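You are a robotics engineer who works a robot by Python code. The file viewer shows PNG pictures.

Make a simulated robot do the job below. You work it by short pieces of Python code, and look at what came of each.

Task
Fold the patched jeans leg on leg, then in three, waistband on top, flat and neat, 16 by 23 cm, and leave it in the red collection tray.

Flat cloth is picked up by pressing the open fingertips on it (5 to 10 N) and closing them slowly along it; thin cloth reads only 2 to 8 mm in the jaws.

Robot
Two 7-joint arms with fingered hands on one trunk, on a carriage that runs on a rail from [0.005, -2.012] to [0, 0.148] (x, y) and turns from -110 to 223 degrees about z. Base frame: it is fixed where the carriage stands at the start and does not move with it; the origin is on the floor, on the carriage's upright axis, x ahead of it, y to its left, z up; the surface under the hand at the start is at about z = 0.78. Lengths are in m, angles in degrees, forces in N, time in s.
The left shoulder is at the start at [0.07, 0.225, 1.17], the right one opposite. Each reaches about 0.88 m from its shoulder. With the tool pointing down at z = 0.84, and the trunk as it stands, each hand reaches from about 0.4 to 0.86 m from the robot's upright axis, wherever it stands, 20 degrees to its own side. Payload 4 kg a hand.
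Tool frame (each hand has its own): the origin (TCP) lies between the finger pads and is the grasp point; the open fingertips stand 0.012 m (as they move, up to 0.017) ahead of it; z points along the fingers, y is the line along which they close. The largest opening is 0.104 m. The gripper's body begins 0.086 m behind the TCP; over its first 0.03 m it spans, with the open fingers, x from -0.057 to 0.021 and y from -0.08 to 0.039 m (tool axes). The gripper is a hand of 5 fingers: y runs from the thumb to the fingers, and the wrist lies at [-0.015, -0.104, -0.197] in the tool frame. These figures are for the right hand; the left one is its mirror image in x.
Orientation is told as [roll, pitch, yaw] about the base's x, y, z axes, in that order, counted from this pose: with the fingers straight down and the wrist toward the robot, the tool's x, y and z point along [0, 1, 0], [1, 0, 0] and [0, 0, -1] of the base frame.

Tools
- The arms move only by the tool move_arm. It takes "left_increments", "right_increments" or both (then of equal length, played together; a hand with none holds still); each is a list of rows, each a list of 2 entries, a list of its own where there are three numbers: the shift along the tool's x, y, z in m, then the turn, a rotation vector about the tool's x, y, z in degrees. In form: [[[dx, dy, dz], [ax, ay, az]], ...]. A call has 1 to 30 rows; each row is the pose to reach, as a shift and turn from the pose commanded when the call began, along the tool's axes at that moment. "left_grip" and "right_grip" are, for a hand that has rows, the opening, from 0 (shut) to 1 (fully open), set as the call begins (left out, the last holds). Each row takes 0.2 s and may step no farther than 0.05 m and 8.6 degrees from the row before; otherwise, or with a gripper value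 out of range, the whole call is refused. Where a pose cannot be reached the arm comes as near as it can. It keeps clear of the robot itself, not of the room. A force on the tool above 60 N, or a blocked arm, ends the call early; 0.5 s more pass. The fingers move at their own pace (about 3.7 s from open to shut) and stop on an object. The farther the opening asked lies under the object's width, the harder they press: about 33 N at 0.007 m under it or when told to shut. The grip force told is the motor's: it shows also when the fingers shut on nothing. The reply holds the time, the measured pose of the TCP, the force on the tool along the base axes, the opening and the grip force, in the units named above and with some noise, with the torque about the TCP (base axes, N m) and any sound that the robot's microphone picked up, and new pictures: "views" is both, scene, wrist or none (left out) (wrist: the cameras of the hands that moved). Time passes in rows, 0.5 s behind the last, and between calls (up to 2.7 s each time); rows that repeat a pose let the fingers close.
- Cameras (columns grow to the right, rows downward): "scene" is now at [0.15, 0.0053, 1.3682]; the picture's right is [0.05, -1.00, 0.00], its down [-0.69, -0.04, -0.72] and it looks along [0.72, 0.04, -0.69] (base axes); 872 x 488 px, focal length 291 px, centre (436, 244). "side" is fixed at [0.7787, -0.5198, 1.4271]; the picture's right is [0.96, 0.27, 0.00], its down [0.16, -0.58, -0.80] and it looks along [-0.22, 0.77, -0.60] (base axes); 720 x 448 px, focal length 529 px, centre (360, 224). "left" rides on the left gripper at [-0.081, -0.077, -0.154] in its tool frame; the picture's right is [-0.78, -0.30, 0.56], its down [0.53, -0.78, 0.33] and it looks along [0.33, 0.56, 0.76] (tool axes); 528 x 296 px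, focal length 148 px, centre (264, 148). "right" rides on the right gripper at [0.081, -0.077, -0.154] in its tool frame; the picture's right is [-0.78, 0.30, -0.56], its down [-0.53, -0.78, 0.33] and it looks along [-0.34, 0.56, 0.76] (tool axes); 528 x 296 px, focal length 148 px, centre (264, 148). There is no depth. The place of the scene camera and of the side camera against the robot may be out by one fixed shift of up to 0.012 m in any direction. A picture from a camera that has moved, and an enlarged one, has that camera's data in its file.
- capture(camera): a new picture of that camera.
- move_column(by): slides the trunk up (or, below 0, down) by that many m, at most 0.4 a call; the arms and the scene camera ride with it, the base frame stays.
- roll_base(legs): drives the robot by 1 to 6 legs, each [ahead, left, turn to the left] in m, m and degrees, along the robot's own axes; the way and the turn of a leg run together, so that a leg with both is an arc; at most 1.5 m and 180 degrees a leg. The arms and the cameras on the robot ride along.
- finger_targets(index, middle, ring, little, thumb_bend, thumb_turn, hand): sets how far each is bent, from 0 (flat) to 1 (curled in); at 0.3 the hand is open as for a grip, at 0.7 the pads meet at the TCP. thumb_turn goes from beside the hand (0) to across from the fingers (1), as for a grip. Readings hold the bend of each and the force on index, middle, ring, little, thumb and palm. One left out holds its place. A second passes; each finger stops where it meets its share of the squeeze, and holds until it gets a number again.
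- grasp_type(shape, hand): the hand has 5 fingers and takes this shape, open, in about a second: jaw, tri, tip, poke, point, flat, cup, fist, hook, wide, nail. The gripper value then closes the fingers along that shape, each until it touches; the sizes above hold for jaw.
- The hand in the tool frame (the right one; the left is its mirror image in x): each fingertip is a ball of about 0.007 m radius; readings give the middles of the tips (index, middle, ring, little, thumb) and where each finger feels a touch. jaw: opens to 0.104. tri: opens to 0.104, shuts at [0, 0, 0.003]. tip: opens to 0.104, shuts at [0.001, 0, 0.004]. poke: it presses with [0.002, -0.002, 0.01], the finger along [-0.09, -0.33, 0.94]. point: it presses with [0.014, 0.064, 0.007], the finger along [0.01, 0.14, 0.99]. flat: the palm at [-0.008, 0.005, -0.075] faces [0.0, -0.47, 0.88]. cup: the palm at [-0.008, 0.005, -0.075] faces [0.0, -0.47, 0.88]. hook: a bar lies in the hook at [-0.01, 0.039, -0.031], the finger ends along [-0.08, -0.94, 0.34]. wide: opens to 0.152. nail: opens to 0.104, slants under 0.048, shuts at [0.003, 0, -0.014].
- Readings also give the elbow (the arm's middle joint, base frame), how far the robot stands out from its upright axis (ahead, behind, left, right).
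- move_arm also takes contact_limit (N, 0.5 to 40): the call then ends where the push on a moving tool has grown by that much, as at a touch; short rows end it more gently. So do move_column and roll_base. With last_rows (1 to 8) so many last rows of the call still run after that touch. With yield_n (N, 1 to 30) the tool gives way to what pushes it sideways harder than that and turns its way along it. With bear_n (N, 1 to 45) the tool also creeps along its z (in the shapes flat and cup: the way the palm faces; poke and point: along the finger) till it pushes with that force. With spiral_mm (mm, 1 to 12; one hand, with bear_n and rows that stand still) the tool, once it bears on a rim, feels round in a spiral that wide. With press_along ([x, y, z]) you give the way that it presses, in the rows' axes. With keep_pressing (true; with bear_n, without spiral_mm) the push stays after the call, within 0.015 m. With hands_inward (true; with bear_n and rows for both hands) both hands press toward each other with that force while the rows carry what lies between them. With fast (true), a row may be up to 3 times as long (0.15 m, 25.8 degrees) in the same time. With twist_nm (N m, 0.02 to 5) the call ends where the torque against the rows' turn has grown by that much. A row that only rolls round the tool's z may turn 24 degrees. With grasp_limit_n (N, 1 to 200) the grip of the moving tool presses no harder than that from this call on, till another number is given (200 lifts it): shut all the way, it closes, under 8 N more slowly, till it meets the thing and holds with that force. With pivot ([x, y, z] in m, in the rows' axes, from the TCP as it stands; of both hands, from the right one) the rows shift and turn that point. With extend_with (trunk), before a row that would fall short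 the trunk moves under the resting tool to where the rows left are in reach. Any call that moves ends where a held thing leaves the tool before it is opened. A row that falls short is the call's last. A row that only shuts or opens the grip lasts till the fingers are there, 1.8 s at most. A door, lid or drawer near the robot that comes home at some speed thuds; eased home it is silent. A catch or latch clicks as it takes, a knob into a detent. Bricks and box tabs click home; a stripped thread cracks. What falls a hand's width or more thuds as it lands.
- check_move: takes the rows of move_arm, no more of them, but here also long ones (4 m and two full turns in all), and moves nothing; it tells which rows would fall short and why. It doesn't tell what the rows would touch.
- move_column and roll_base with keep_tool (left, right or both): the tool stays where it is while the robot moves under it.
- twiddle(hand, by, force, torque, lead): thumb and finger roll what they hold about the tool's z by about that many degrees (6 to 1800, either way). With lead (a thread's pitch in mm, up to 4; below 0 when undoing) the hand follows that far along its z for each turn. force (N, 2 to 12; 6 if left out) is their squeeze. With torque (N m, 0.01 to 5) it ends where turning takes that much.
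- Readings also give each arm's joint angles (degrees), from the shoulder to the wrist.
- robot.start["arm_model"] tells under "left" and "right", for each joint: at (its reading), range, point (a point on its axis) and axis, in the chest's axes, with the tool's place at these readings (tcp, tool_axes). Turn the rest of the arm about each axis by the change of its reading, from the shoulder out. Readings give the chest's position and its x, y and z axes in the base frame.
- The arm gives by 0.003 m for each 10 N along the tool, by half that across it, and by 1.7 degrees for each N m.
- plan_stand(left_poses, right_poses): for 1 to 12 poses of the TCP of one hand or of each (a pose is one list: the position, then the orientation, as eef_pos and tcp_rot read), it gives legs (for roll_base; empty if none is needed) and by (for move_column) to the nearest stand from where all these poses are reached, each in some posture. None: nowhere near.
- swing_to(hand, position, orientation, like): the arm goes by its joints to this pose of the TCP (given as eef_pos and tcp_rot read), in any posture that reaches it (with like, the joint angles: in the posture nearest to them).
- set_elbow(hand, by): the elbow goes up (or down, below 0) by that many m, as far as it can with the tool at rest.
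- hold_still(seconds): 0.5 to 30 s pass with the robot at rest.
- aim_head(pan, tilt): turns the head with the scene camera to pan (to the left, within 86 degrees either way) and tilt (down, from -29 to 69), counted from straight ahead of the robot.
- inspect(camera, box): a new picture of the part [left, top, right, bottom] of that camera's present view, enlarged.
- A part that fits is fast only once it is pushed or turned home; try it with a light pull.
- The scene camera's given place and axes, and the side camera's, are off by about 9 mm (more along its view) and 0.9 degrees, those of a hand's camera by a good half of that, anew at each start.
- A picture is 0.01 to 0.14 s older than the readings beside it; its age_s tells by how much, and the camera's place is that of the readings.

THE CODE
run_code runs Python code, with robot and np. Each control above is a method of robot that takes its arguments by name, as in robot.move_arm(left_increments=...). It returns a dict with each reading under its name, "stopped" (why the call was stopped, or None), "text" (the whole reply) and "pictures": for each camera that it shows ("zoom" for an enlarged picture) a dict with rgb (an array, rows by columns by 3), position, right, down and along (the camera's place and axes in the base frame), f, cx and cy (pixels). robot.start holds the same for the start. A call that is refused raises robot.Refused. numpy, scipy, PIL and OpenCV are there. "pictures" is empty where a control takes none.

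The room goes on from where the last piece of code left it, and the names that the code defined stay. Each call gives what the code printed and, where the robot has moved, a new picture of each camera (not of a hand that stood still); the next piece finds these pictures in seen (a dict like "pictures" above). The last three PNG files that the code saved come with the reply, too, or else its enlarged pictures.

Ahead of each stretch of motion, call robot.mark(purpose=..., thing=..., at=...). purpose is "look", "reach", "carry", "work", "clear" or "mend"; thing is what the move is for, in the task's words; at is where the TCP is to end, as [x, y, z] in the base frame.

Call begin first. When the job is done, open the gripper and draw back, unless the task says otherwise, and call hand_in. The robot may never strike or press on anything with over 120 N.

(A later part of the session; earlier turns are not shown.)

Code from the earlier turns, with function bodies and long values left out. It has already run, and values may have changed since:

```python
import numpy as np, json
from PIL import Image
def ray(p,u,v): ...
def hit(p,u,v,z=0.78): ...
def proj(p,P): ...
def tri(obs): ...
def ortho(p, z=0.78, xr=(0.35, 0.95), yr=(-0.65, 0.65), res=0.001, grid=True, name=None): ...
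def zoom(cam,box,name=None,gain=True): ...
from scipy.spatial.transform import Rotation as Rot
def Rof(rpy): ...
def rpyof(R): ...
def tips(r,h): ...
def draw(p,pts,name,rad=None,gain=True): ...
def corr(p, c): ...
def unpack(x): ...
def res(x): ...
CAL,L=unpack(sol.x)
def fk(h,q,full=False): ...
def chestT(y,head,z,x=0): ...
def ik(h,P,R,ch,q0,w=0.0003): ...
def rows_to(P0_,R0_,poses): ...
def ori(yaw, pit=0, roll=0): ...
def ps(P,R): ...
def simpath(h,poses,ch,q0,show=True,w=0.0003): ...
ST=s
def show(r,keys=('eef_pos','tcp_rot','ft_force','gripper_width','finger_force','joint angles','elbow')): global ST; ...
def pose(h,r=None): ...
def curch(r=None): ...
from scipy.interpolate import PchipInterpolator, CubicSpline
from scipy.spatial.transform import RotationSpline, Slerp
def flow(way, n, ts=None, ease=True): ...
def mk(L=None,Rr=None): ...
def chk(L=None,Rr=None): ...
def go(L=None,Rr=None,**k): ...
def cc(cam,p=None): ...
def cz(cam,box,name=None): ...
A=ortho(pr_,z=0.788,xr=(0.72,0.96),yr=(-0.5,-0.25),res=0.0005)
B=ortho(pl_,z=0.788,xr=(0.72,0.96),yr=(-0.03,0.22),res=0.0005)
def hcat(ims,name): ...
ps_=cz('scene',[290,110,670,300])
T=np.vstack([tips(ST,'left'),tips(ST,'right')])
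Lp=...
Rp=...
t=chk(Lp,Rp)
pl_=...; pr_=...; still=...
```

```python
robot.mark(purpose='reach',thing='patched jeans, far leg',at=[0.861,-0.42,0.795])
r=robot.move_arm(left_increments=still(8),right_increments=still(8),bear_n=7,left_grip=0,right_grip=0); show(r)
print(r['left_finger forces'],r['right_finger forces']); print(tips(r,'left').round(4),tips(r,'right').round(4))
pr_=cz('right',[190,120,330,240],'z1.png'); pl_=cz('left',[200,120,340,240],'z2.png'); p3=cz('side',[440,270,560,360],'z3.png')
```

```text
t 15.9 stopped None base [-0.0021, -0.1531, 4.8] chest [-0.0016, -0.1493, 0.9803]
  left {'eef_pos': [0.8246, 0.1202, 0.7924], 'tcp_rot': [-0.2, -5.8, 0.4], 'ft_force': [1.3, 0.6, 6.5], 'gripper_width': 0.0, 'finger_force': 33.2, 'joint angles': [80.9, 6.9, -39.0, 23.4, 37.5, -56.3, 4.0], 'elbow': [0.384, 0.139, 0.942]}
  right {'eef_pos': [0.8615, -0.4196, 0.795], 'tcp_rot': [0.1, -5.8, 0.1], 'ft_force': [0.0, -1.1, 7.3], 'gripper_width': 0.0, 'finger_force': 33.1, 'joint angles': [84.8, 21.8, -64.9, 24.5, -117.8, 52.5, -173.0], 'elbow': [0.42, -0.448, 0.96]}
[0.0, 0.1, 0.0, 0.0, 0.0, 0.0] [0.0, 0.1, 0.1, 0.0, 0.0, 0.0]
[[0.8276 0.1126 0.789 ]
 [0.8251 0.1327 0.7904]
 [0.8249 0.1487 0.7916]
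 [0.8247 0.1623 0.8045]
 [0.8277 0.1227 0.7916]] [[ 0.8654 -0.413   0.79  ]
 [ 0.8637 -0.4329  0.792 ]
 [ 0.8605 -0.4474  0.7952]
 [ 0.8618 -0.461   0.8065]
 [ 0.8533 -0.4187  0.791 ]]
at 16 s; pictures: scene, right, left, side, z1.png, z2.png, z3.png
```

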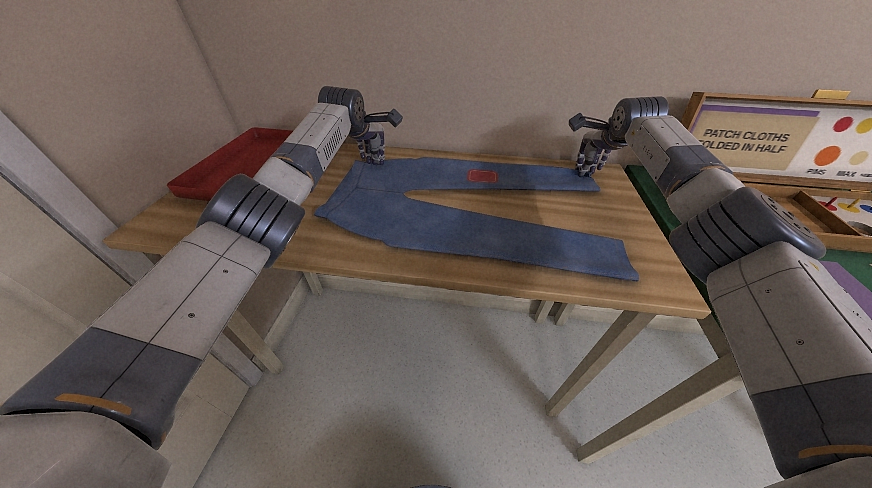

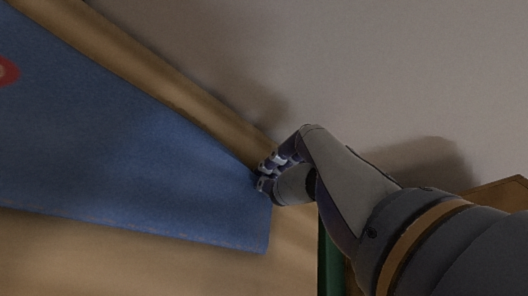

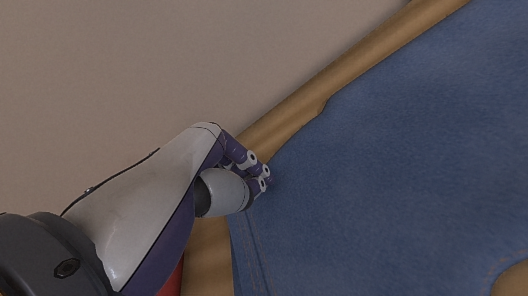

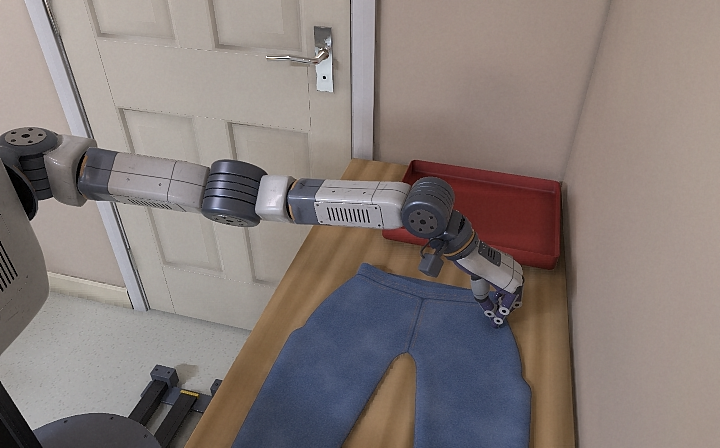

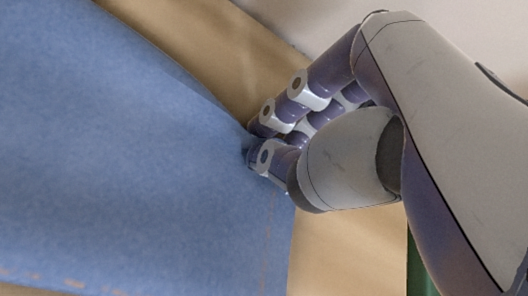

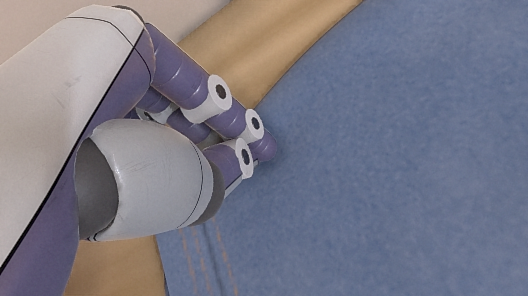

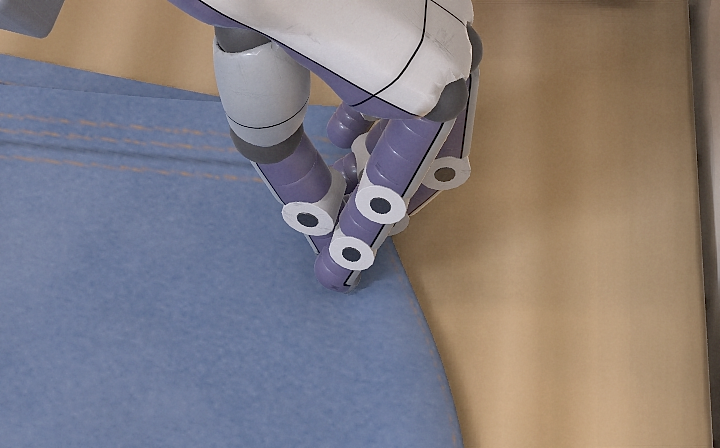

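```python
ps_=cz('scene',[290,110,670,300]); ortho(ps_,z=0.786,xr=(0.44,0.98),yr=(-0.55,0.3),res=0.0007,name='o2.png')
pr_=cz('right',[130,100,330,290]); pl_=cz('left',[200,100,400,290])
A=ortho(pr_,z=0.787,xr=(0.72,0.96),yr=(-0.5,-0.25),res=0.0005)
B=ortho(pl_,z=0.787,xr=(0.72,0.96),yr=(-0.03,0.22),res=0.0005)
hcat([B,A],'o1.png')
p=cz('scene',[560,220,680,300],'z1.png')
```

```text
at 16 s; pictures: o2.png, o1.png, z1.png
```

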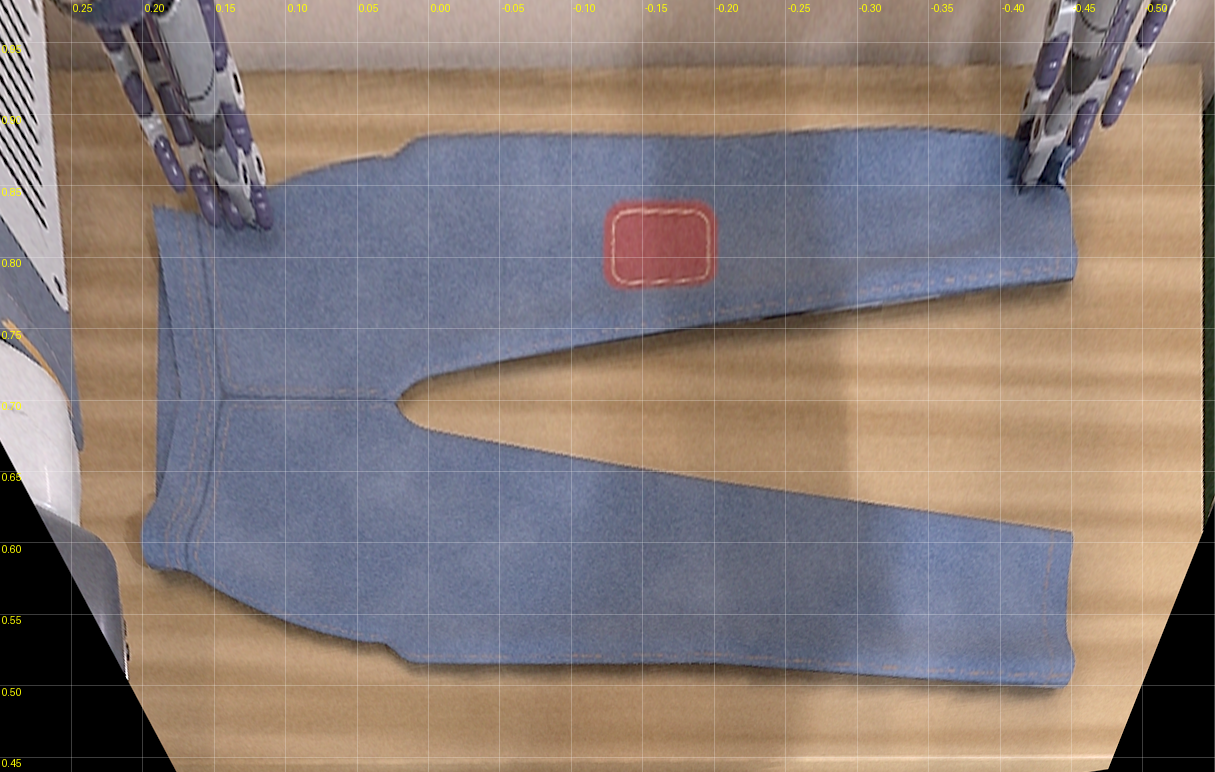

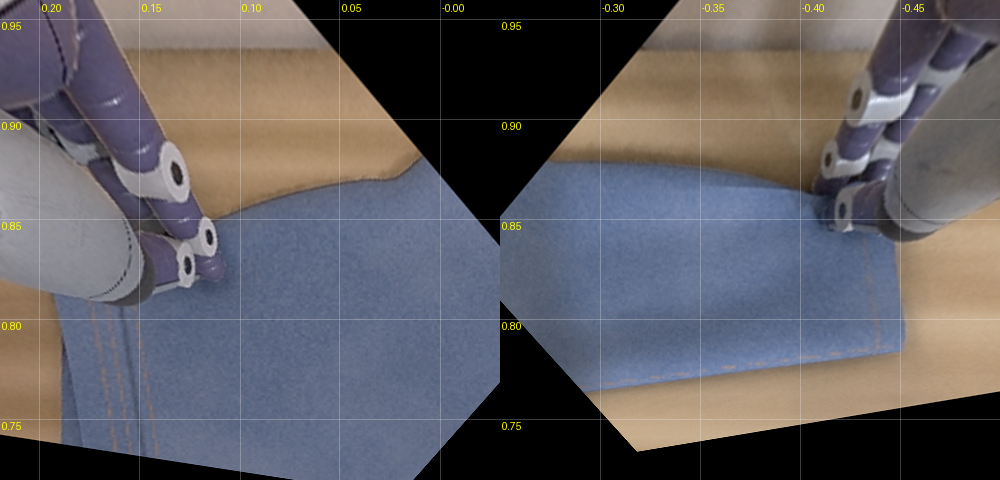

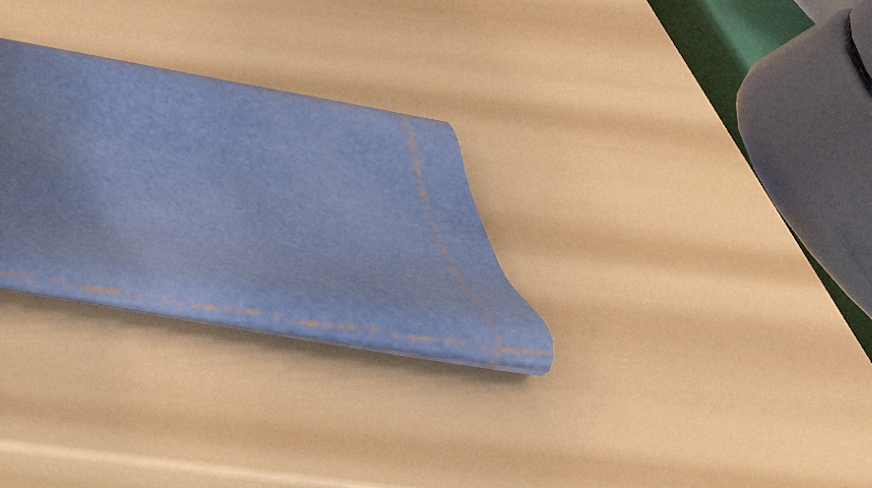

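```python
p=cz('scene',[550,140,630,200],'z1.png'); p=cz('right',[225,150,305,215],'z2.png'); p=cz('scene',[335,130,415,190],'z3.png')
print(ST['left_bend'],ST['right_bend'],ST['left_fingertips'],ST['right_fingertips'])
print(ST['text'])
```

```text
[0.7, 0.72, 0.72, 0.72, 0.7, 1.0] [0.68, 0.72, 0.72, 0.72, 0.7, 1.0] [[-0.0076, 0.0026, 0.0037], [0.0125, 0.0004, 0.002], [0.0285, 0.0004, 0.0007], [0.0421, 0.0016, -0.0121], [0.0025, 0.003, 0.0011]] [[0.0066, 0.0034, 0.0054], [-0.0133, 0.0019, 0.0032], [-0.0278, -0.001, -0.0004], [-0.0414, 0.0014, -0.0115], [0.0009, -0.0086, 0.0031]]
time_s: 15.9
left_eef_pos: [0.8246, 0.1202, 0.7924]
left_tcp_rot: [-0.2, -5.8, 0.4]
left_ft_force: [1.3, 0.6, 6.5]
left_mean force: [0.9, 0.38, 5.71]
left_moment: [-0.05, -0.03, 0.02]
left_gripper_width: 0.0
left_finger_force: 33.2
left_shape: jaw
left_bend: [0.7, 0.72, 0.72, 0.72, 0.7, 1.0]
left_finger forces: [0.0, 0.1, 0.0, 0.0, 0.0, 0.0]
left_fingertips: [[-0.0076, 0.0026, 0.0037], [0.0125, 0.0004, 0.002], [0.0285, 0.0004, 0.0007], [0.0421, 0.0016, -0.0121], [0.0025, 0.003, 0.0011]]
left_joint angles: [80.9, 6.9, -39.0, 23.4, 37.5, -56.3, 4.0]
left_elbow: [0.384, 0.139, 0.942]
right_eef_pos: [0.8615, -0.4196, 0.795]
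right_tcp_rot: [0.1, -5.8, 0.1]
right_ft_force: [0.0, -1.1, 7.3]
right_mean force: [-0.65, -0.75, 6.9]
right_moment: [0.04, 0.14, 0.04]
right_gripper_width: 0.0
right_finger_force: 33.1
right_shape: jaw
right_bend: [0.68, 0.72, 0.72, 0.72, 0.7, 1.0]
right_finger forces: [0.0, 0.1, 0.1, 0.0, 0.0, 0.0]
right_fingertips: [[0.0066, 0.0034, 0.0054], [-0.0133, 0.0019, 0.0032], [-0.0278, -0.001, -0.0004], [-0.0414, 0.0014, -0.0115], [0.0009, -0.0086, 0.0031]]
right_joint angles: [84.8, 21.8, -64.9, 24.5, -117.8, 52.5, -173.0]
right_elbow: [0.42, -0.448, 0.96]
left joints allow a turn about the tool's z of: [10.0, -30.0]
right joints allow a turn about the tool's z of: [30.0, 0.0]
trunk travel left (down, up): [-0.475, 0.465]
robot x, y, heading: [-0.0021, -0.1531, 4.8]
stands out: [0.89, 0.3, 0.53, 2.09]
chest position: [-0.0016, -0.1493, 0.9803]
chest axes: [[0.9961, 0.0877, 0.0022], [-0.0877, 0.9961, -0.0002], [-0.0022, 0.0, 1.0]]
head pan, tilt: [3.0, 43.8]
at 16 s; pictures: z1.png, z2.png, z3.png
```

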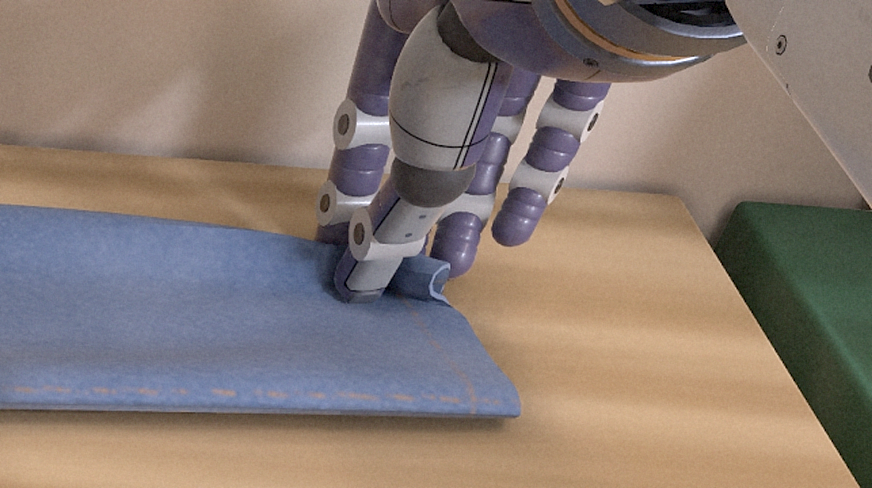

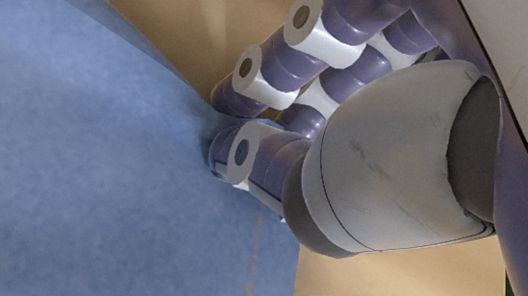

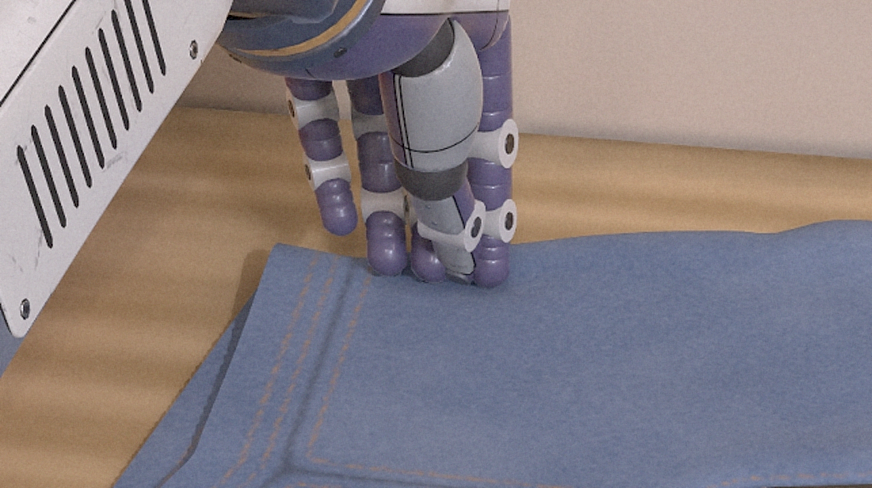

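```python
PL,RL=pose('left');PR,RR=pose('right')
Lp=flow([(PL,RL),(PL+[-0.042,0,0.0005],RL)],6)
Rp=flow([(PR,RR),(PR+[-0.012,0,0.007],RR),(PR+[-0.036,0,0.008],RR)],6)
robot.mark(purpose='mend',thing='patched jeans, far leg',at=list(PL+[-0.042,0,0]))
r=go(Lp,Rp)
PL,RL=pose('left')
Lp=flow([(PL,RL),(PL+[0.002,0,0.022],ori(0,-3)),(PL+[0.012,0,0.028],ori(0,2))],6,ts=[0,0.35,1],ease=False)
robot.mark(purpose='mend',thing='patched jeans, far leg',at=list(PL+[0.012,0,0.028]))
r=go(Lp,None,left_grip=0.36)
ps_=cz('scene',[290,110,670,300]); ortho(ps_,z=0.786,xr=(0.44,0.98),yr=(-0.55,0.3),res=0.0007,name='o2.png')
pl_=cz('left',[200,100,400,290]); B=ortho(pl_,z=0.788,xr=(0.68,0.92),yr=(-0.03,0.22),res=0.0005)
A=ortho(cz('side',[340,250,560,420]),z=0.788,xr=(0.68,0.92),yr=(-0.03,0.22),res=0.0005)
hcat([B,A],'o1.png')
```

```text
t 17.9 stopped None base [-0.0021, -0.1531, 4.8] chest [-0.0005, -0.1497, 0.9803]
  left {'eef_pos': [0.784, 0.119, 0.7924], 'tcp_rot': [-0.3, -5.9, 0.3], 'ft_force': [2.7, -1.2, 7.3], 'gripper_width': 0.0, 'finger_force': 32.9, 'joint angles': [70.8, 16.3, -39.3, 51.1, 35.4, -67.2, 14.1], 'elbow': [0.358, 0.192, 0.886]}
  right {'eef_pos': [0.8263, -0.4196, 0.7981], 'tcp_rot': [0.0, -5.5, 0.0], 'ft_force': [0.5, 0.5, 0.1], 'gripper_width': 0.0, 'finger_force': 32.7, 'joint angles': [82.5, 33.7, -70.5, 48.6, -119.2, 57.0, -158.7], 'elbow': [0.395, -0.514, 0.949]}
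t 19.6 stopped None base [-0.0021, -0.1531, 4.8] chest [0.0002, -0.1493, 0.9803]
  left {'eef_pos': [0.7953, 0.1203, 0.8151], 'tcp_rot': [0.1, 2.2, -0.2], 'ft_force': [0.1, 0.2, 0.2], 'gripper_width': 0.0375, 'finger_force': 0.0, 'joint angles': [83.2, 7.9, -39.1, 26.5, 38.6, -68.8, 4.1], 'elbow': [0.384, 0.145, 0.956]}
  right {'eef_pos': [0.8273, -0.4194, 0.7974], 'tcp_rot': [0.0, -5.5, 0.1], 'ft_force': [-0.1, 0.1, 0.0], 'gripper_width': 0.0, 'finger_force': 32.9, 'joint angles': [82.5, 33.6, -70.5, 48.4, -119.2, 56.9, -158.8], 'elbow': [0.396, -0.514, 0.949]}
at 20 s; pictures: scene, right, left, side, o2.png, o1.png
```

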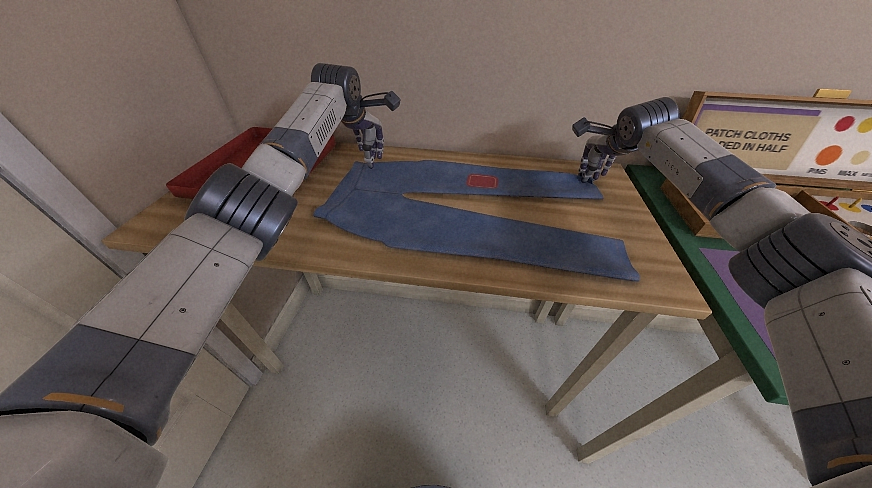

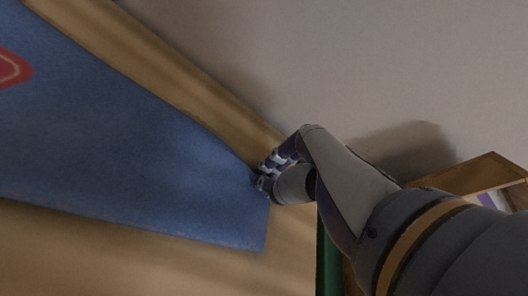

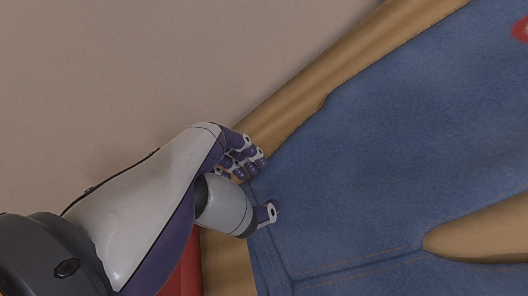

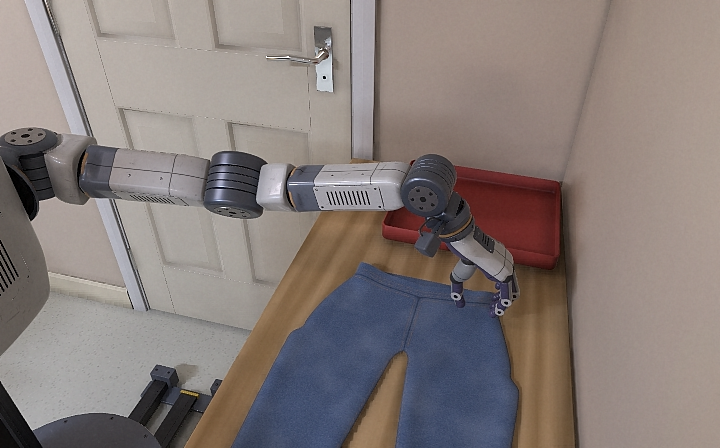

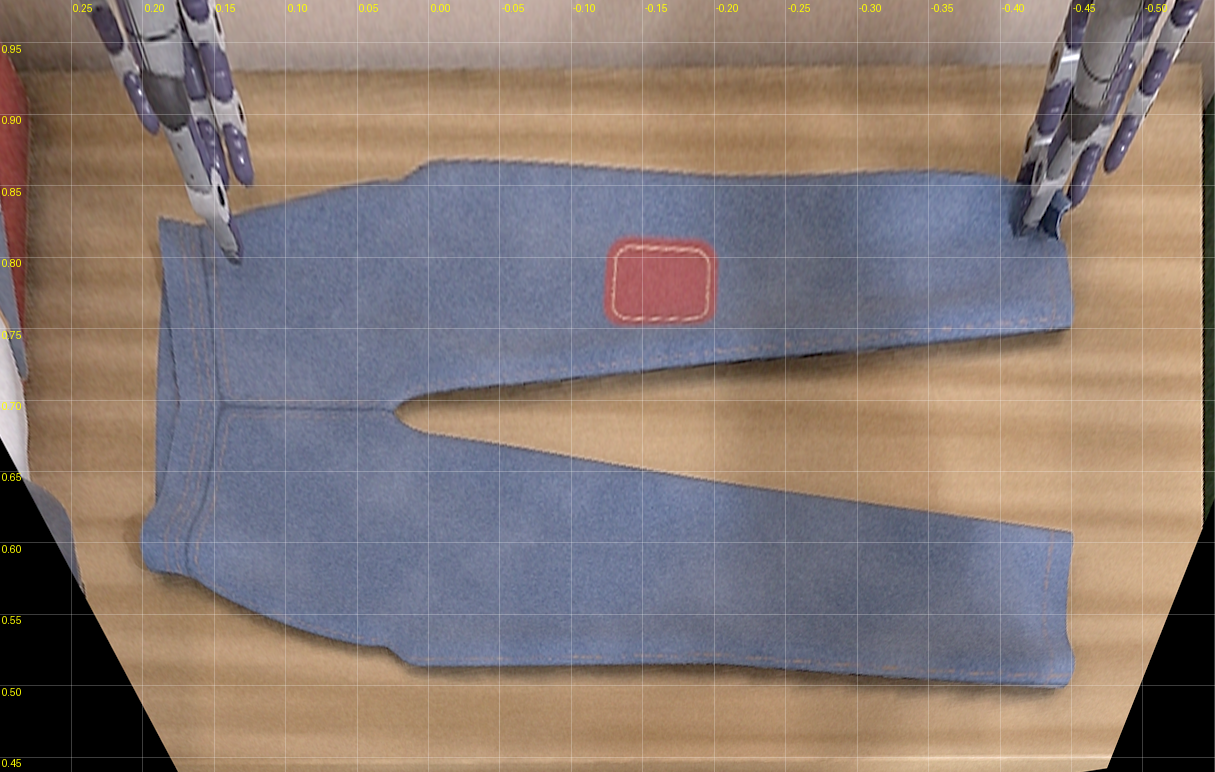

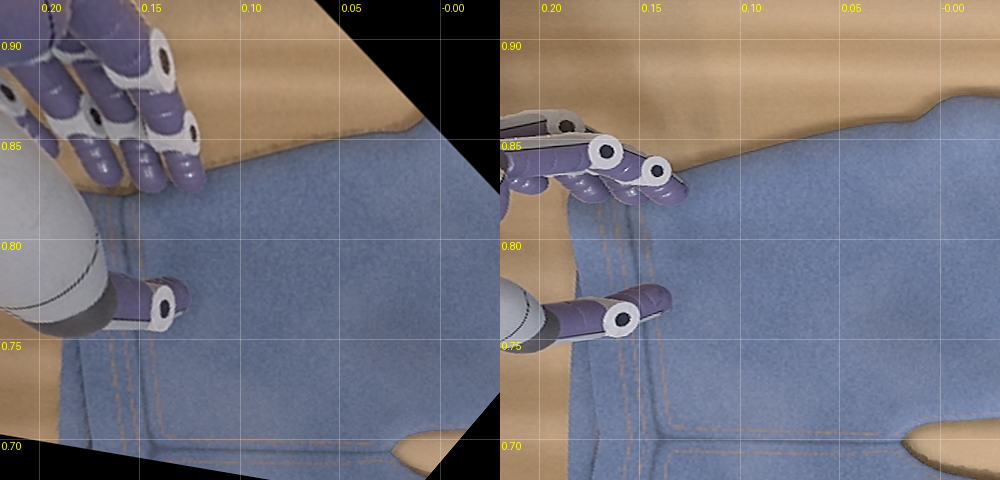

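```python
robot.mark(purpose='mend',thing='patched jeans, far leg',at=[0.818,0.12,0.792])
r=robot.roll_base(legs=[[0,0,-6.0]],keep_tool='both'); show(r)
Lp=flow([pose('left'),(np.array([0.818,0.122,0.806]),ori(0,2)),(np.array([0.818,0.122,0.788]),ori(0,2))],7,ease=False)
t=chk(Lp,None)
pl_=cz('left',[200,100,400,290]); B=ortho(pl_,z=0.786,xr=(0.68,0.92),yr=(-0.03,0.22),res=0.0005)
A=ortho(cz('side',[340,250,560,420]),z=0.786,xr=(0.68,0.92),yr=(-0.03,0.22),res=0.0005)
hcat([B,A],'o1.png')
```

```text
t 21.1 stopped None base [-0.0023, -0.1488, -1.0] chest [0.0003, -0.1491, 0.9803]
  left {'eef_pos': [0.7946, 0.1219, 0.8141], 'tcp_rot': [0.2, 2.3, 0.0], 'ft_force': [0.2, 0.2, -0.2], 'gripper_width': 0.0375, 'finger_force': 0.0, 'joint angles': [76.5, 19.8, -36.9, 43.2, 37.7, -75.7, 9.2], 'elbow': [0.394, 0.173, 0.92]}
  right {'eef_pos': [0.8275, -0.4176, 0.7978], 'tcp_rot': [0.0, -5.4, -0.2], 'ft_force': [0.1, -0.2, 0.3], 'gripper_width': 0.0, 'finger_force': 32.8, 'joint angles': [84.8, 20.5, -71.0, 35.5, -117.2, 54.6, -164.6], 'elbow': [0.389, -0.482, 0.958]}
every row is in reach
left fingertips at the last pose, as now bent (base frame): [[0.843, 0.116, 0.783], [0.844, 0.133, 0.783], [0.844, 0.149, 0.787], [0.846, 0.165, 0.799], [0.791, 0.122, 0.786]]
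at 21 s; pictures: scene, side, o1.png
```

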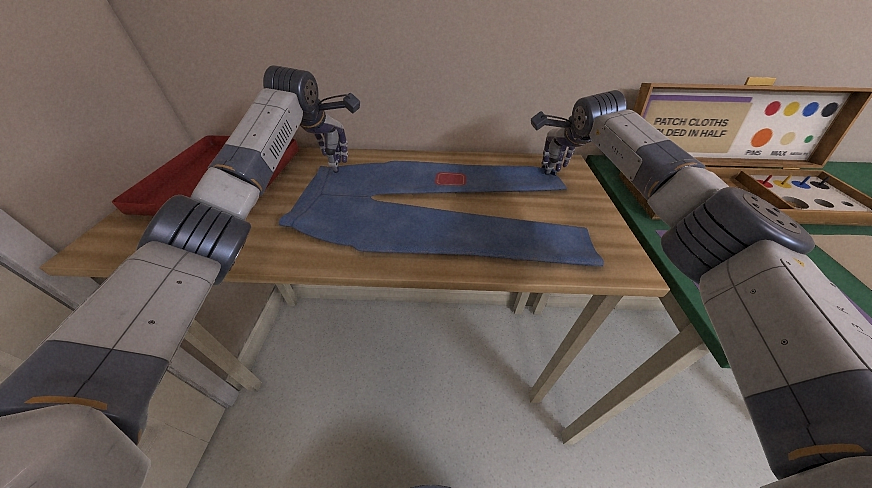

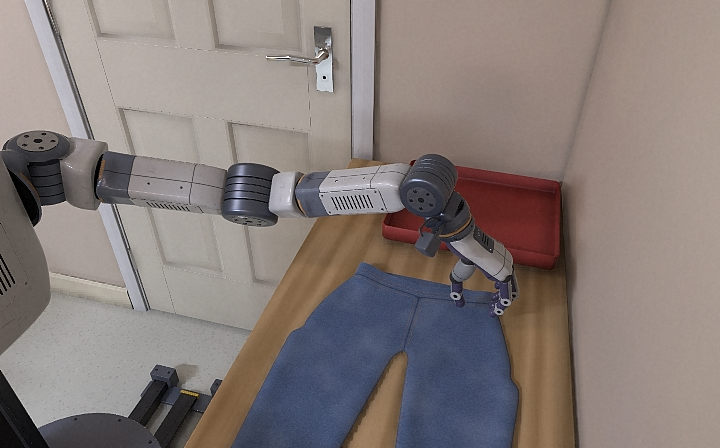

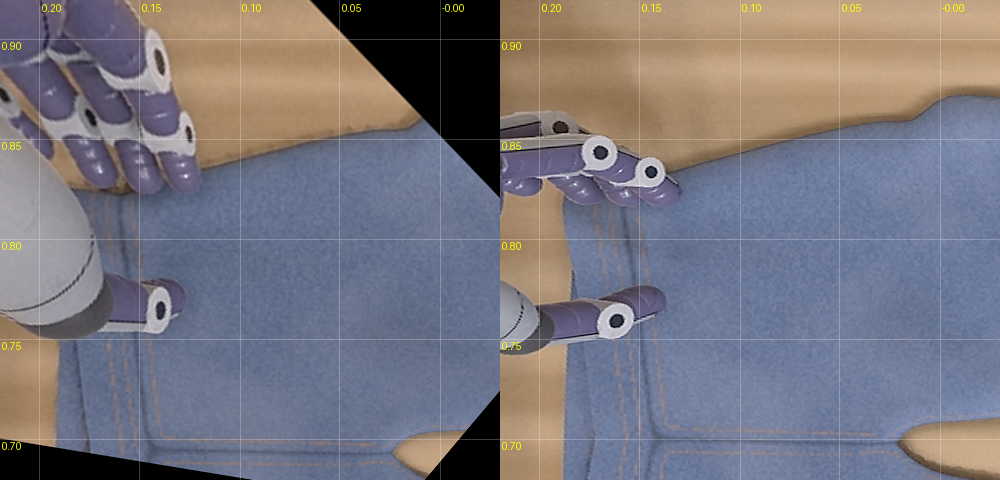

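```python
Lp=flow([pose('left'),(np.array([0.820,0.122,0.806]),ori(0,1.5)),(np.array([0.820,0.122,0.788]),ori(0,1.5))],7,ease=False)
robot.mark(purpose='mend',thing='patched jeans, far leg',at=[0.82,0.122,0.792])
r=go(Lp,None,contact_limit=5)
r=robot.move_arm(left_increments=still(3),bear_n=8); show(r)
print(r['left_finger forces'],r['left_moment']); print(tips(r,'left').round(4))
pl_=cz('left',[200,120,340,240],'z2.png'); p3=cz('side',[440,270,560,360],'z3.png')
```

```text
t 23.9 stopped stopped in row 7 (left hand): the force on the tool changed by as much as was asked; the commanded pose now lies on the row's line, as far along as the tool got base [-0.0023, -0.1488, -1.0] chest [-0.0001, -0.1494, 0.9803]
  left {'eef_pos': [0.8195, 0.1215, 0.793], 'tcp_rot': [0.2, 1.5, -0.1], 'ft_force': [0.5, 0.3, 2.2], 'gripper_width': 0.0361, 'finger_force': 0.0, 'joint angles': [80.1, 14.7, -36.8, 28.1, 37.3, -67.0, 3.9], 'elbow': [0.405, 0.144, 0.939]}
  right {'eef_pos': [0.8271, -0.4179, 0.798], 'tcp_rot': [0.0, -5.4, -0.2], 'ft_force': [0.0, -0.2, 0.2], 'gripper_width': 0.0, 'finger_force': 32.6, 'joint angles': [84.8, 20.5, -71.0, 35.5, -117.2, 54.6, -164.6], 'elbow': [0.389, -0.482, 0.957]}
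t 24.7 stopped None base [-0.0023, -0.1487, -1.0] chest [-0.0005, -0.1495, 0.9804]
  left {'eef_pos': [0.8194, 0.1215, 0.7923], 'tcp_rot': [0.2, 1.4, -0.2], 'ft_force': [1.2, 0.1, 6.7], 'gripper_width': 0.0382, 'finger_force': 0.0, 'joint angles': [79.9, 14.8, -36.7, 28.4, 37.3, -66.8, 3.9], 'elbow': [0.404, 0.1449, 0.938]}
  right {'eef_pos': [0.8269, -0.4179, 0.7984], 'tcp_rot': [0.0, -5.4, -0.2], 'ft_force': [0.0, 0.0, 0.3], 'gripper_width': 0.0, 'finger_force': 32.6, 'joint angles': [84.8, 20.5, -71.0, 35.5, -117.2, 54.6, -164.6], 'elbow': [0.389, -0.482, 0.958]}
[0.8, 1.4, 0.0, 0.0, 0.0, 0.0] [-0.01, 0.09, -0.03]
[[0.8444 0.115  0.7875]
 [0.8457 0.1319 0.7873]
 [0.8461 0.1487 0.7918]
 [0.8485 0.1642 0.8039]
 [0.7934 0.1216 0.7906]]
at 25 s; pictures: scene, left, side, z2.png, z3.png
```

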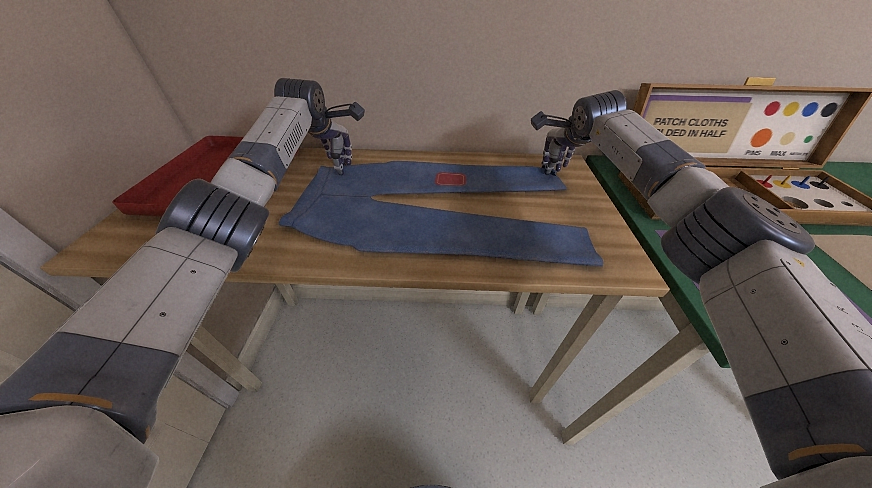

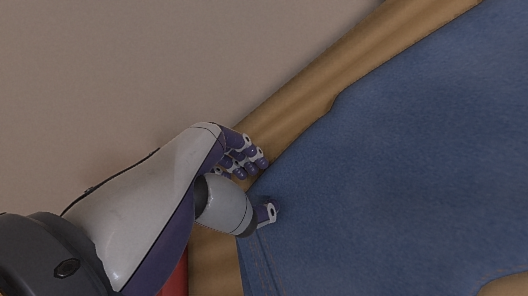

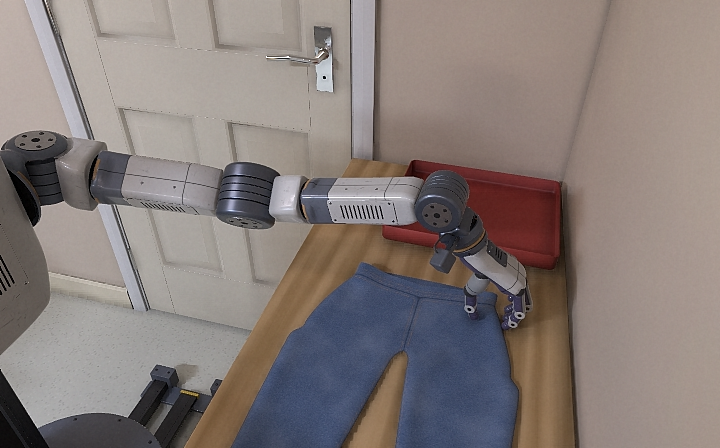

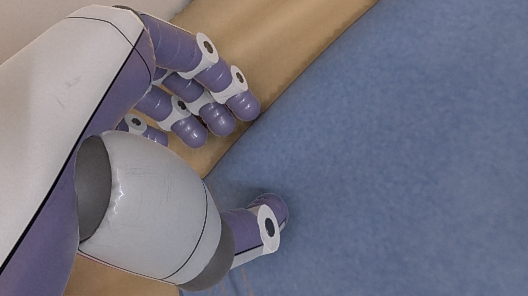

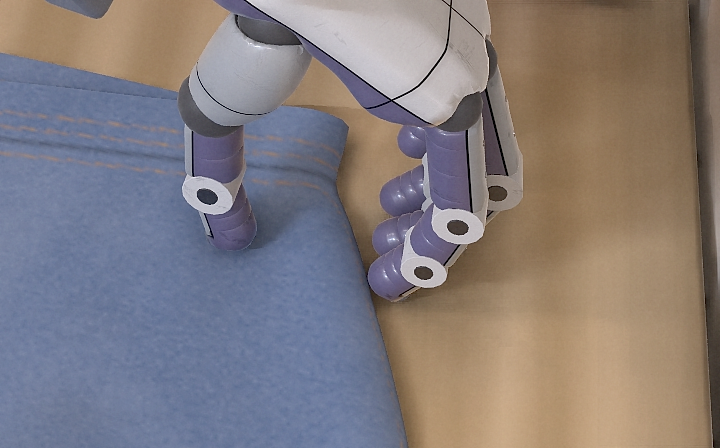

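```python
robot.mark(purpose='mend',thing='patched jeans, far leg',at=[0.82,0.122,0.792])
r=robot.move_arm(left_increments=still(6),bear_n=7,left_grip=0); show(r)
print(r['left_finger forces'],r['left_moment'],r['left_fingertips']); print(tips(r,'left').round(4))
pl_=cz('left',[200,120,340,240],'z2.png'); p3=cz('side',[440,270,560,360],'z3.png')
ps_=cz('scene',[260,110,640,300]); ortho(ps_,z=0.786,xr=(0.44,0.98),yr=(-0.55,0.3),res=0.0007,name='o2.png')
```

```text
t 28.1 stopped None base [-0.0023, -0.1488, -1.0] chest [-0.0009, -0.1496, 0.9803]
  left {'eef_pos': [0.8191, 0.1213, 0.7921], 'tcp_rot': [0.1, 1.4, -0.1], 'ft_force': [-2.2, -0.2, 7.4], 'gripper_width': 0.0, 'finger_force': 32.9, 'joint angles': [80.0, 14.7, -36.7, 28.1, 37.3, -66.7, 3.8], 'elbow': [0.405, 0.144, 0.938]}
  right {'eef_pos': [0.8265, -0.418, 0.7988], 'tcp_rot': [0.1, -5.5, -0.2], 'ft_force': [-0.1, -0.4, 0.4], 'gripper_width': 0.0, 'finger_force': 32.9, 'joint angles': [84.8, 20.5, -71.0, 35.5, -117.2, 54.6, -164.6], 'elbow': [0.389, -0.482, 0.958]}
[0.1, 0.4, 0.1, 0.2, 0.0, 0.0] [-0.03, 0.09, -0.01] [[-0.0064, 0.0011, 0.0027], [0.0107, -0.0012, 0.0037], [0.028, -0.0004, -0.0001], [0.0432, 0.0008, -0.0122], [-0.0002, -0.0153, 0.0021]]
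[[0.8201 0.1149 0.7894]
 [0.8178 0.132  0.7884]
 [0.8188 0.1493 0.7923]
 [0.8203 0.1645 0.8044]
 [0.8038 0.1211 0.7904]]
at 28 s; pictures: scene, left, side, z2.png, z3.png, o2.png
```

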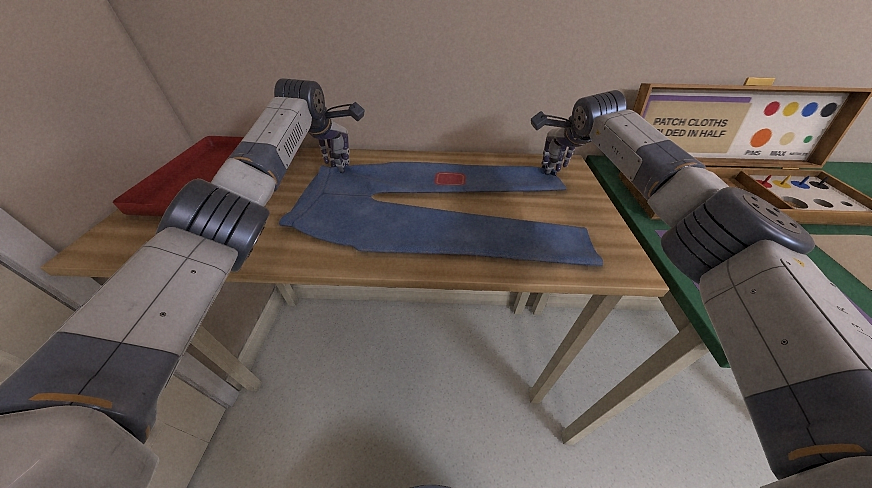

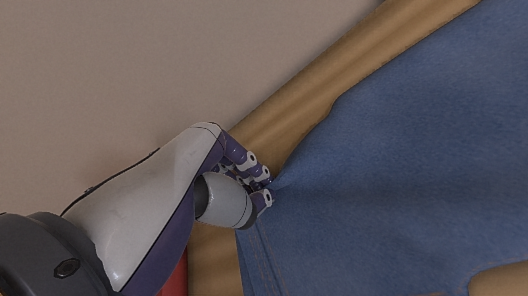

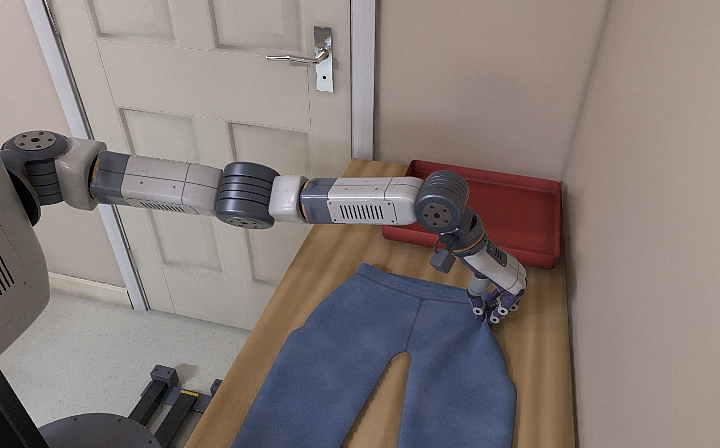

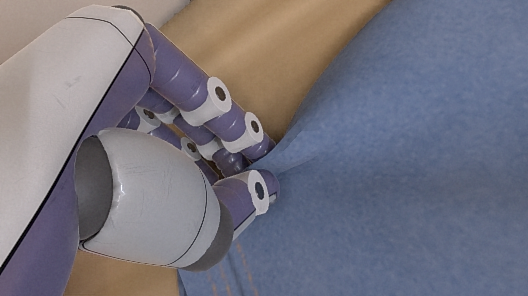

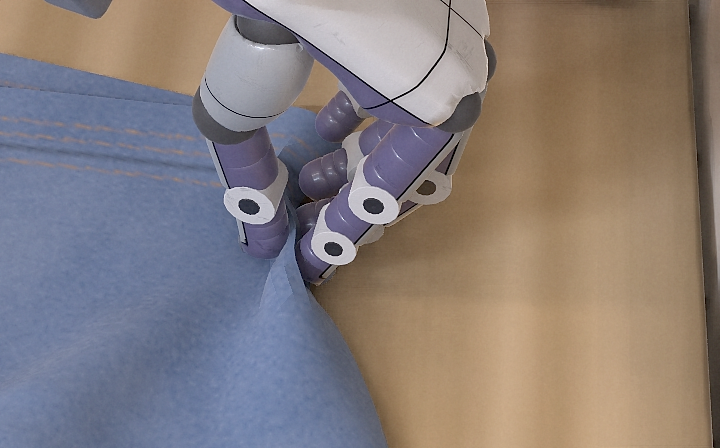

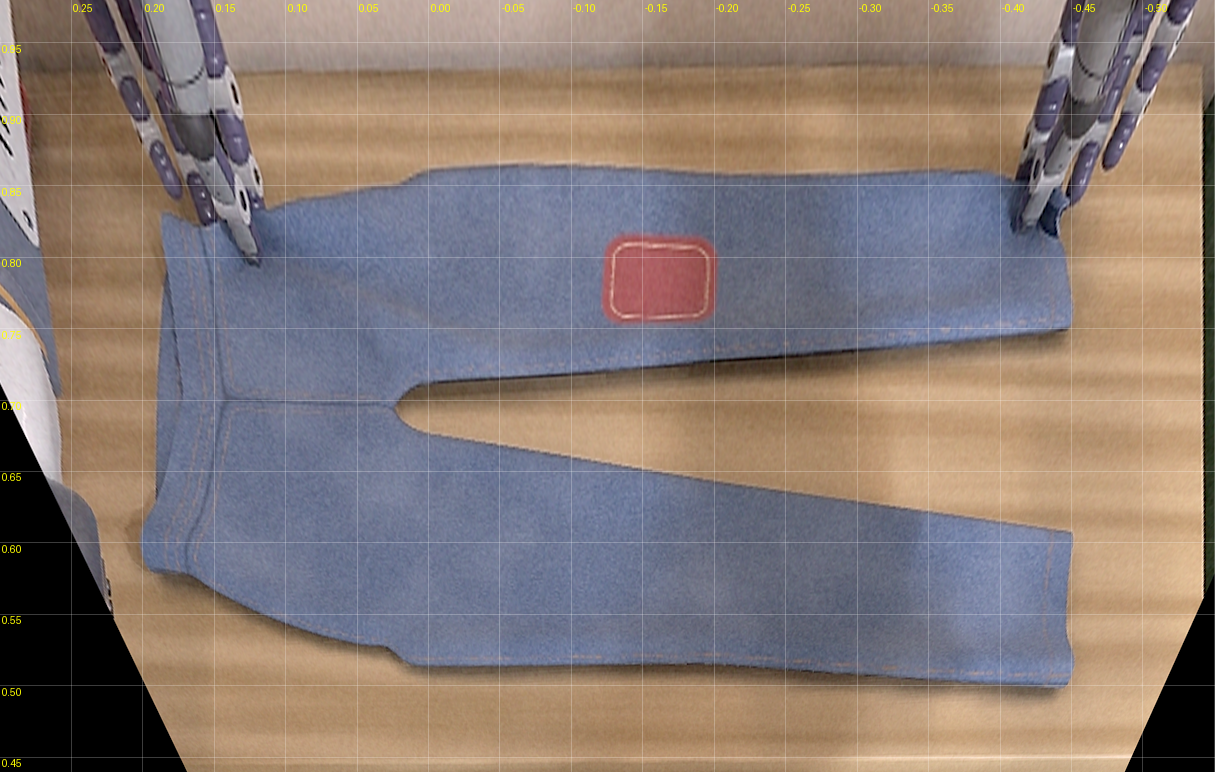

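```python
V=lambda *a:np.array(a,float)
LW=[pose('left'),(V(0.803,0.122,0.84),ori(0,-2)),(V(0.76,0.123,0.882),ori(0,-7)),(V(0.708,0.124,0.895),ori(0,-12)),(V(0.655,0.125,0.882),ori(0,-20))]
RW=[pose('right'),(V(0.80,-0.419,0.845),ori(0,-7)),(V(0.75,-0.42,0.875),ori(0,-10)),(V(0.69,-0.42,0.882),ori(0,-14)),(V(0.625,-0.42,0.872),ori(0,-20))]
ts=[0,0.25,0.5,0.75,1]
Lp=flow(LW,16,ts=ts);Rp=flow(RW,16,ts=ts)
t=chk(Lp+[(V(0.60,0.126,0.82),ori(0,-30))],Rp+[(V(0.54,-0.418,0.82),ori(0,-30))])
t=chk(Lp,Rp)
if 'every row is in reach' in t:
    robot.mark(purpose='work',thing='patched jeans, fold leg on leg',at=[0.54,-0.418,0.82])
    r=go(Lp,Rp)
    ps_=cz('scene',[240,100,640,300],'z1.png'); p3=cz('side',[220,230,560,448],'z2.png')
```

```text
every row is in reach
left fingertips at the last pose, as now bent (base frame): [[0.603, 0.12, 0.813], [0.602, 0.137, 0.811], [0.601, 0.154, 0.815], [0.596, 0.169, 0.826], [0.589, 0.126, 0.806]]
right fingertips at the last pose, as now bent (base frame): [[0.547, -0.411, 0.818], [0.543, -0.429, 0.817], [0.54, -0.446, 0.82], [0.535, -0.46, 0.831], [0.535, -0.416, 0.814]]
every row is in reach
left fingertips at the last pose, as now bent (base frame): [[0.658, 0.119, 0.874], [0.656, 0.136, 0.873], [0.656, 0.153, 0.877], [0.653, 0.168, 0.888], [0.642, 0.125, 0.87]]
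right fingertips at the last pose, as now bent (base frame): [[0.632, -0.413, 0.869], [0.628, -0.431, 0.869], [0.625, -0.448, 0.872], [0.622, -0.462, 0.884], [0.619, -0.418, 0.866]]
t 32.2 stopped None base [-0.0023, -0.1488, -1.0] chest [0.0004, -0.1493, 0.9796]
  left {'eef_pos': [0.656, 0.1246, 0.8769], 'tcp_rot': [-0.1, -19.7, 0.1], 'ft_force': [0.3, -1.1, -0.5], 'gripper_width': 0.0, 'finger_force': 32.6, 'joint angles': [51.4, 42.8, -26.5, 107.0, 34.1, -81.6, 31.9], 'elbow': [0.288, 0.296, 0.834]}
  right {'eef_pos': [0.6255, -0.4192, 0.8714], 'tcp_rot': [-0.1, -19.7, 0.0], 'ft_force': [0.3, 0.8, -0.1], 'gripper_width': 0.0, 'finger_force': 33.1, 'joint angles': [80.3, 60.0, -70.5, 112.4, -135.2, 66.3, -124.4], 'elbow': [0.247, -0.663, 0.955]}
at 32 s; pictures: scene, right, left, side, z1.png, z2.png
```

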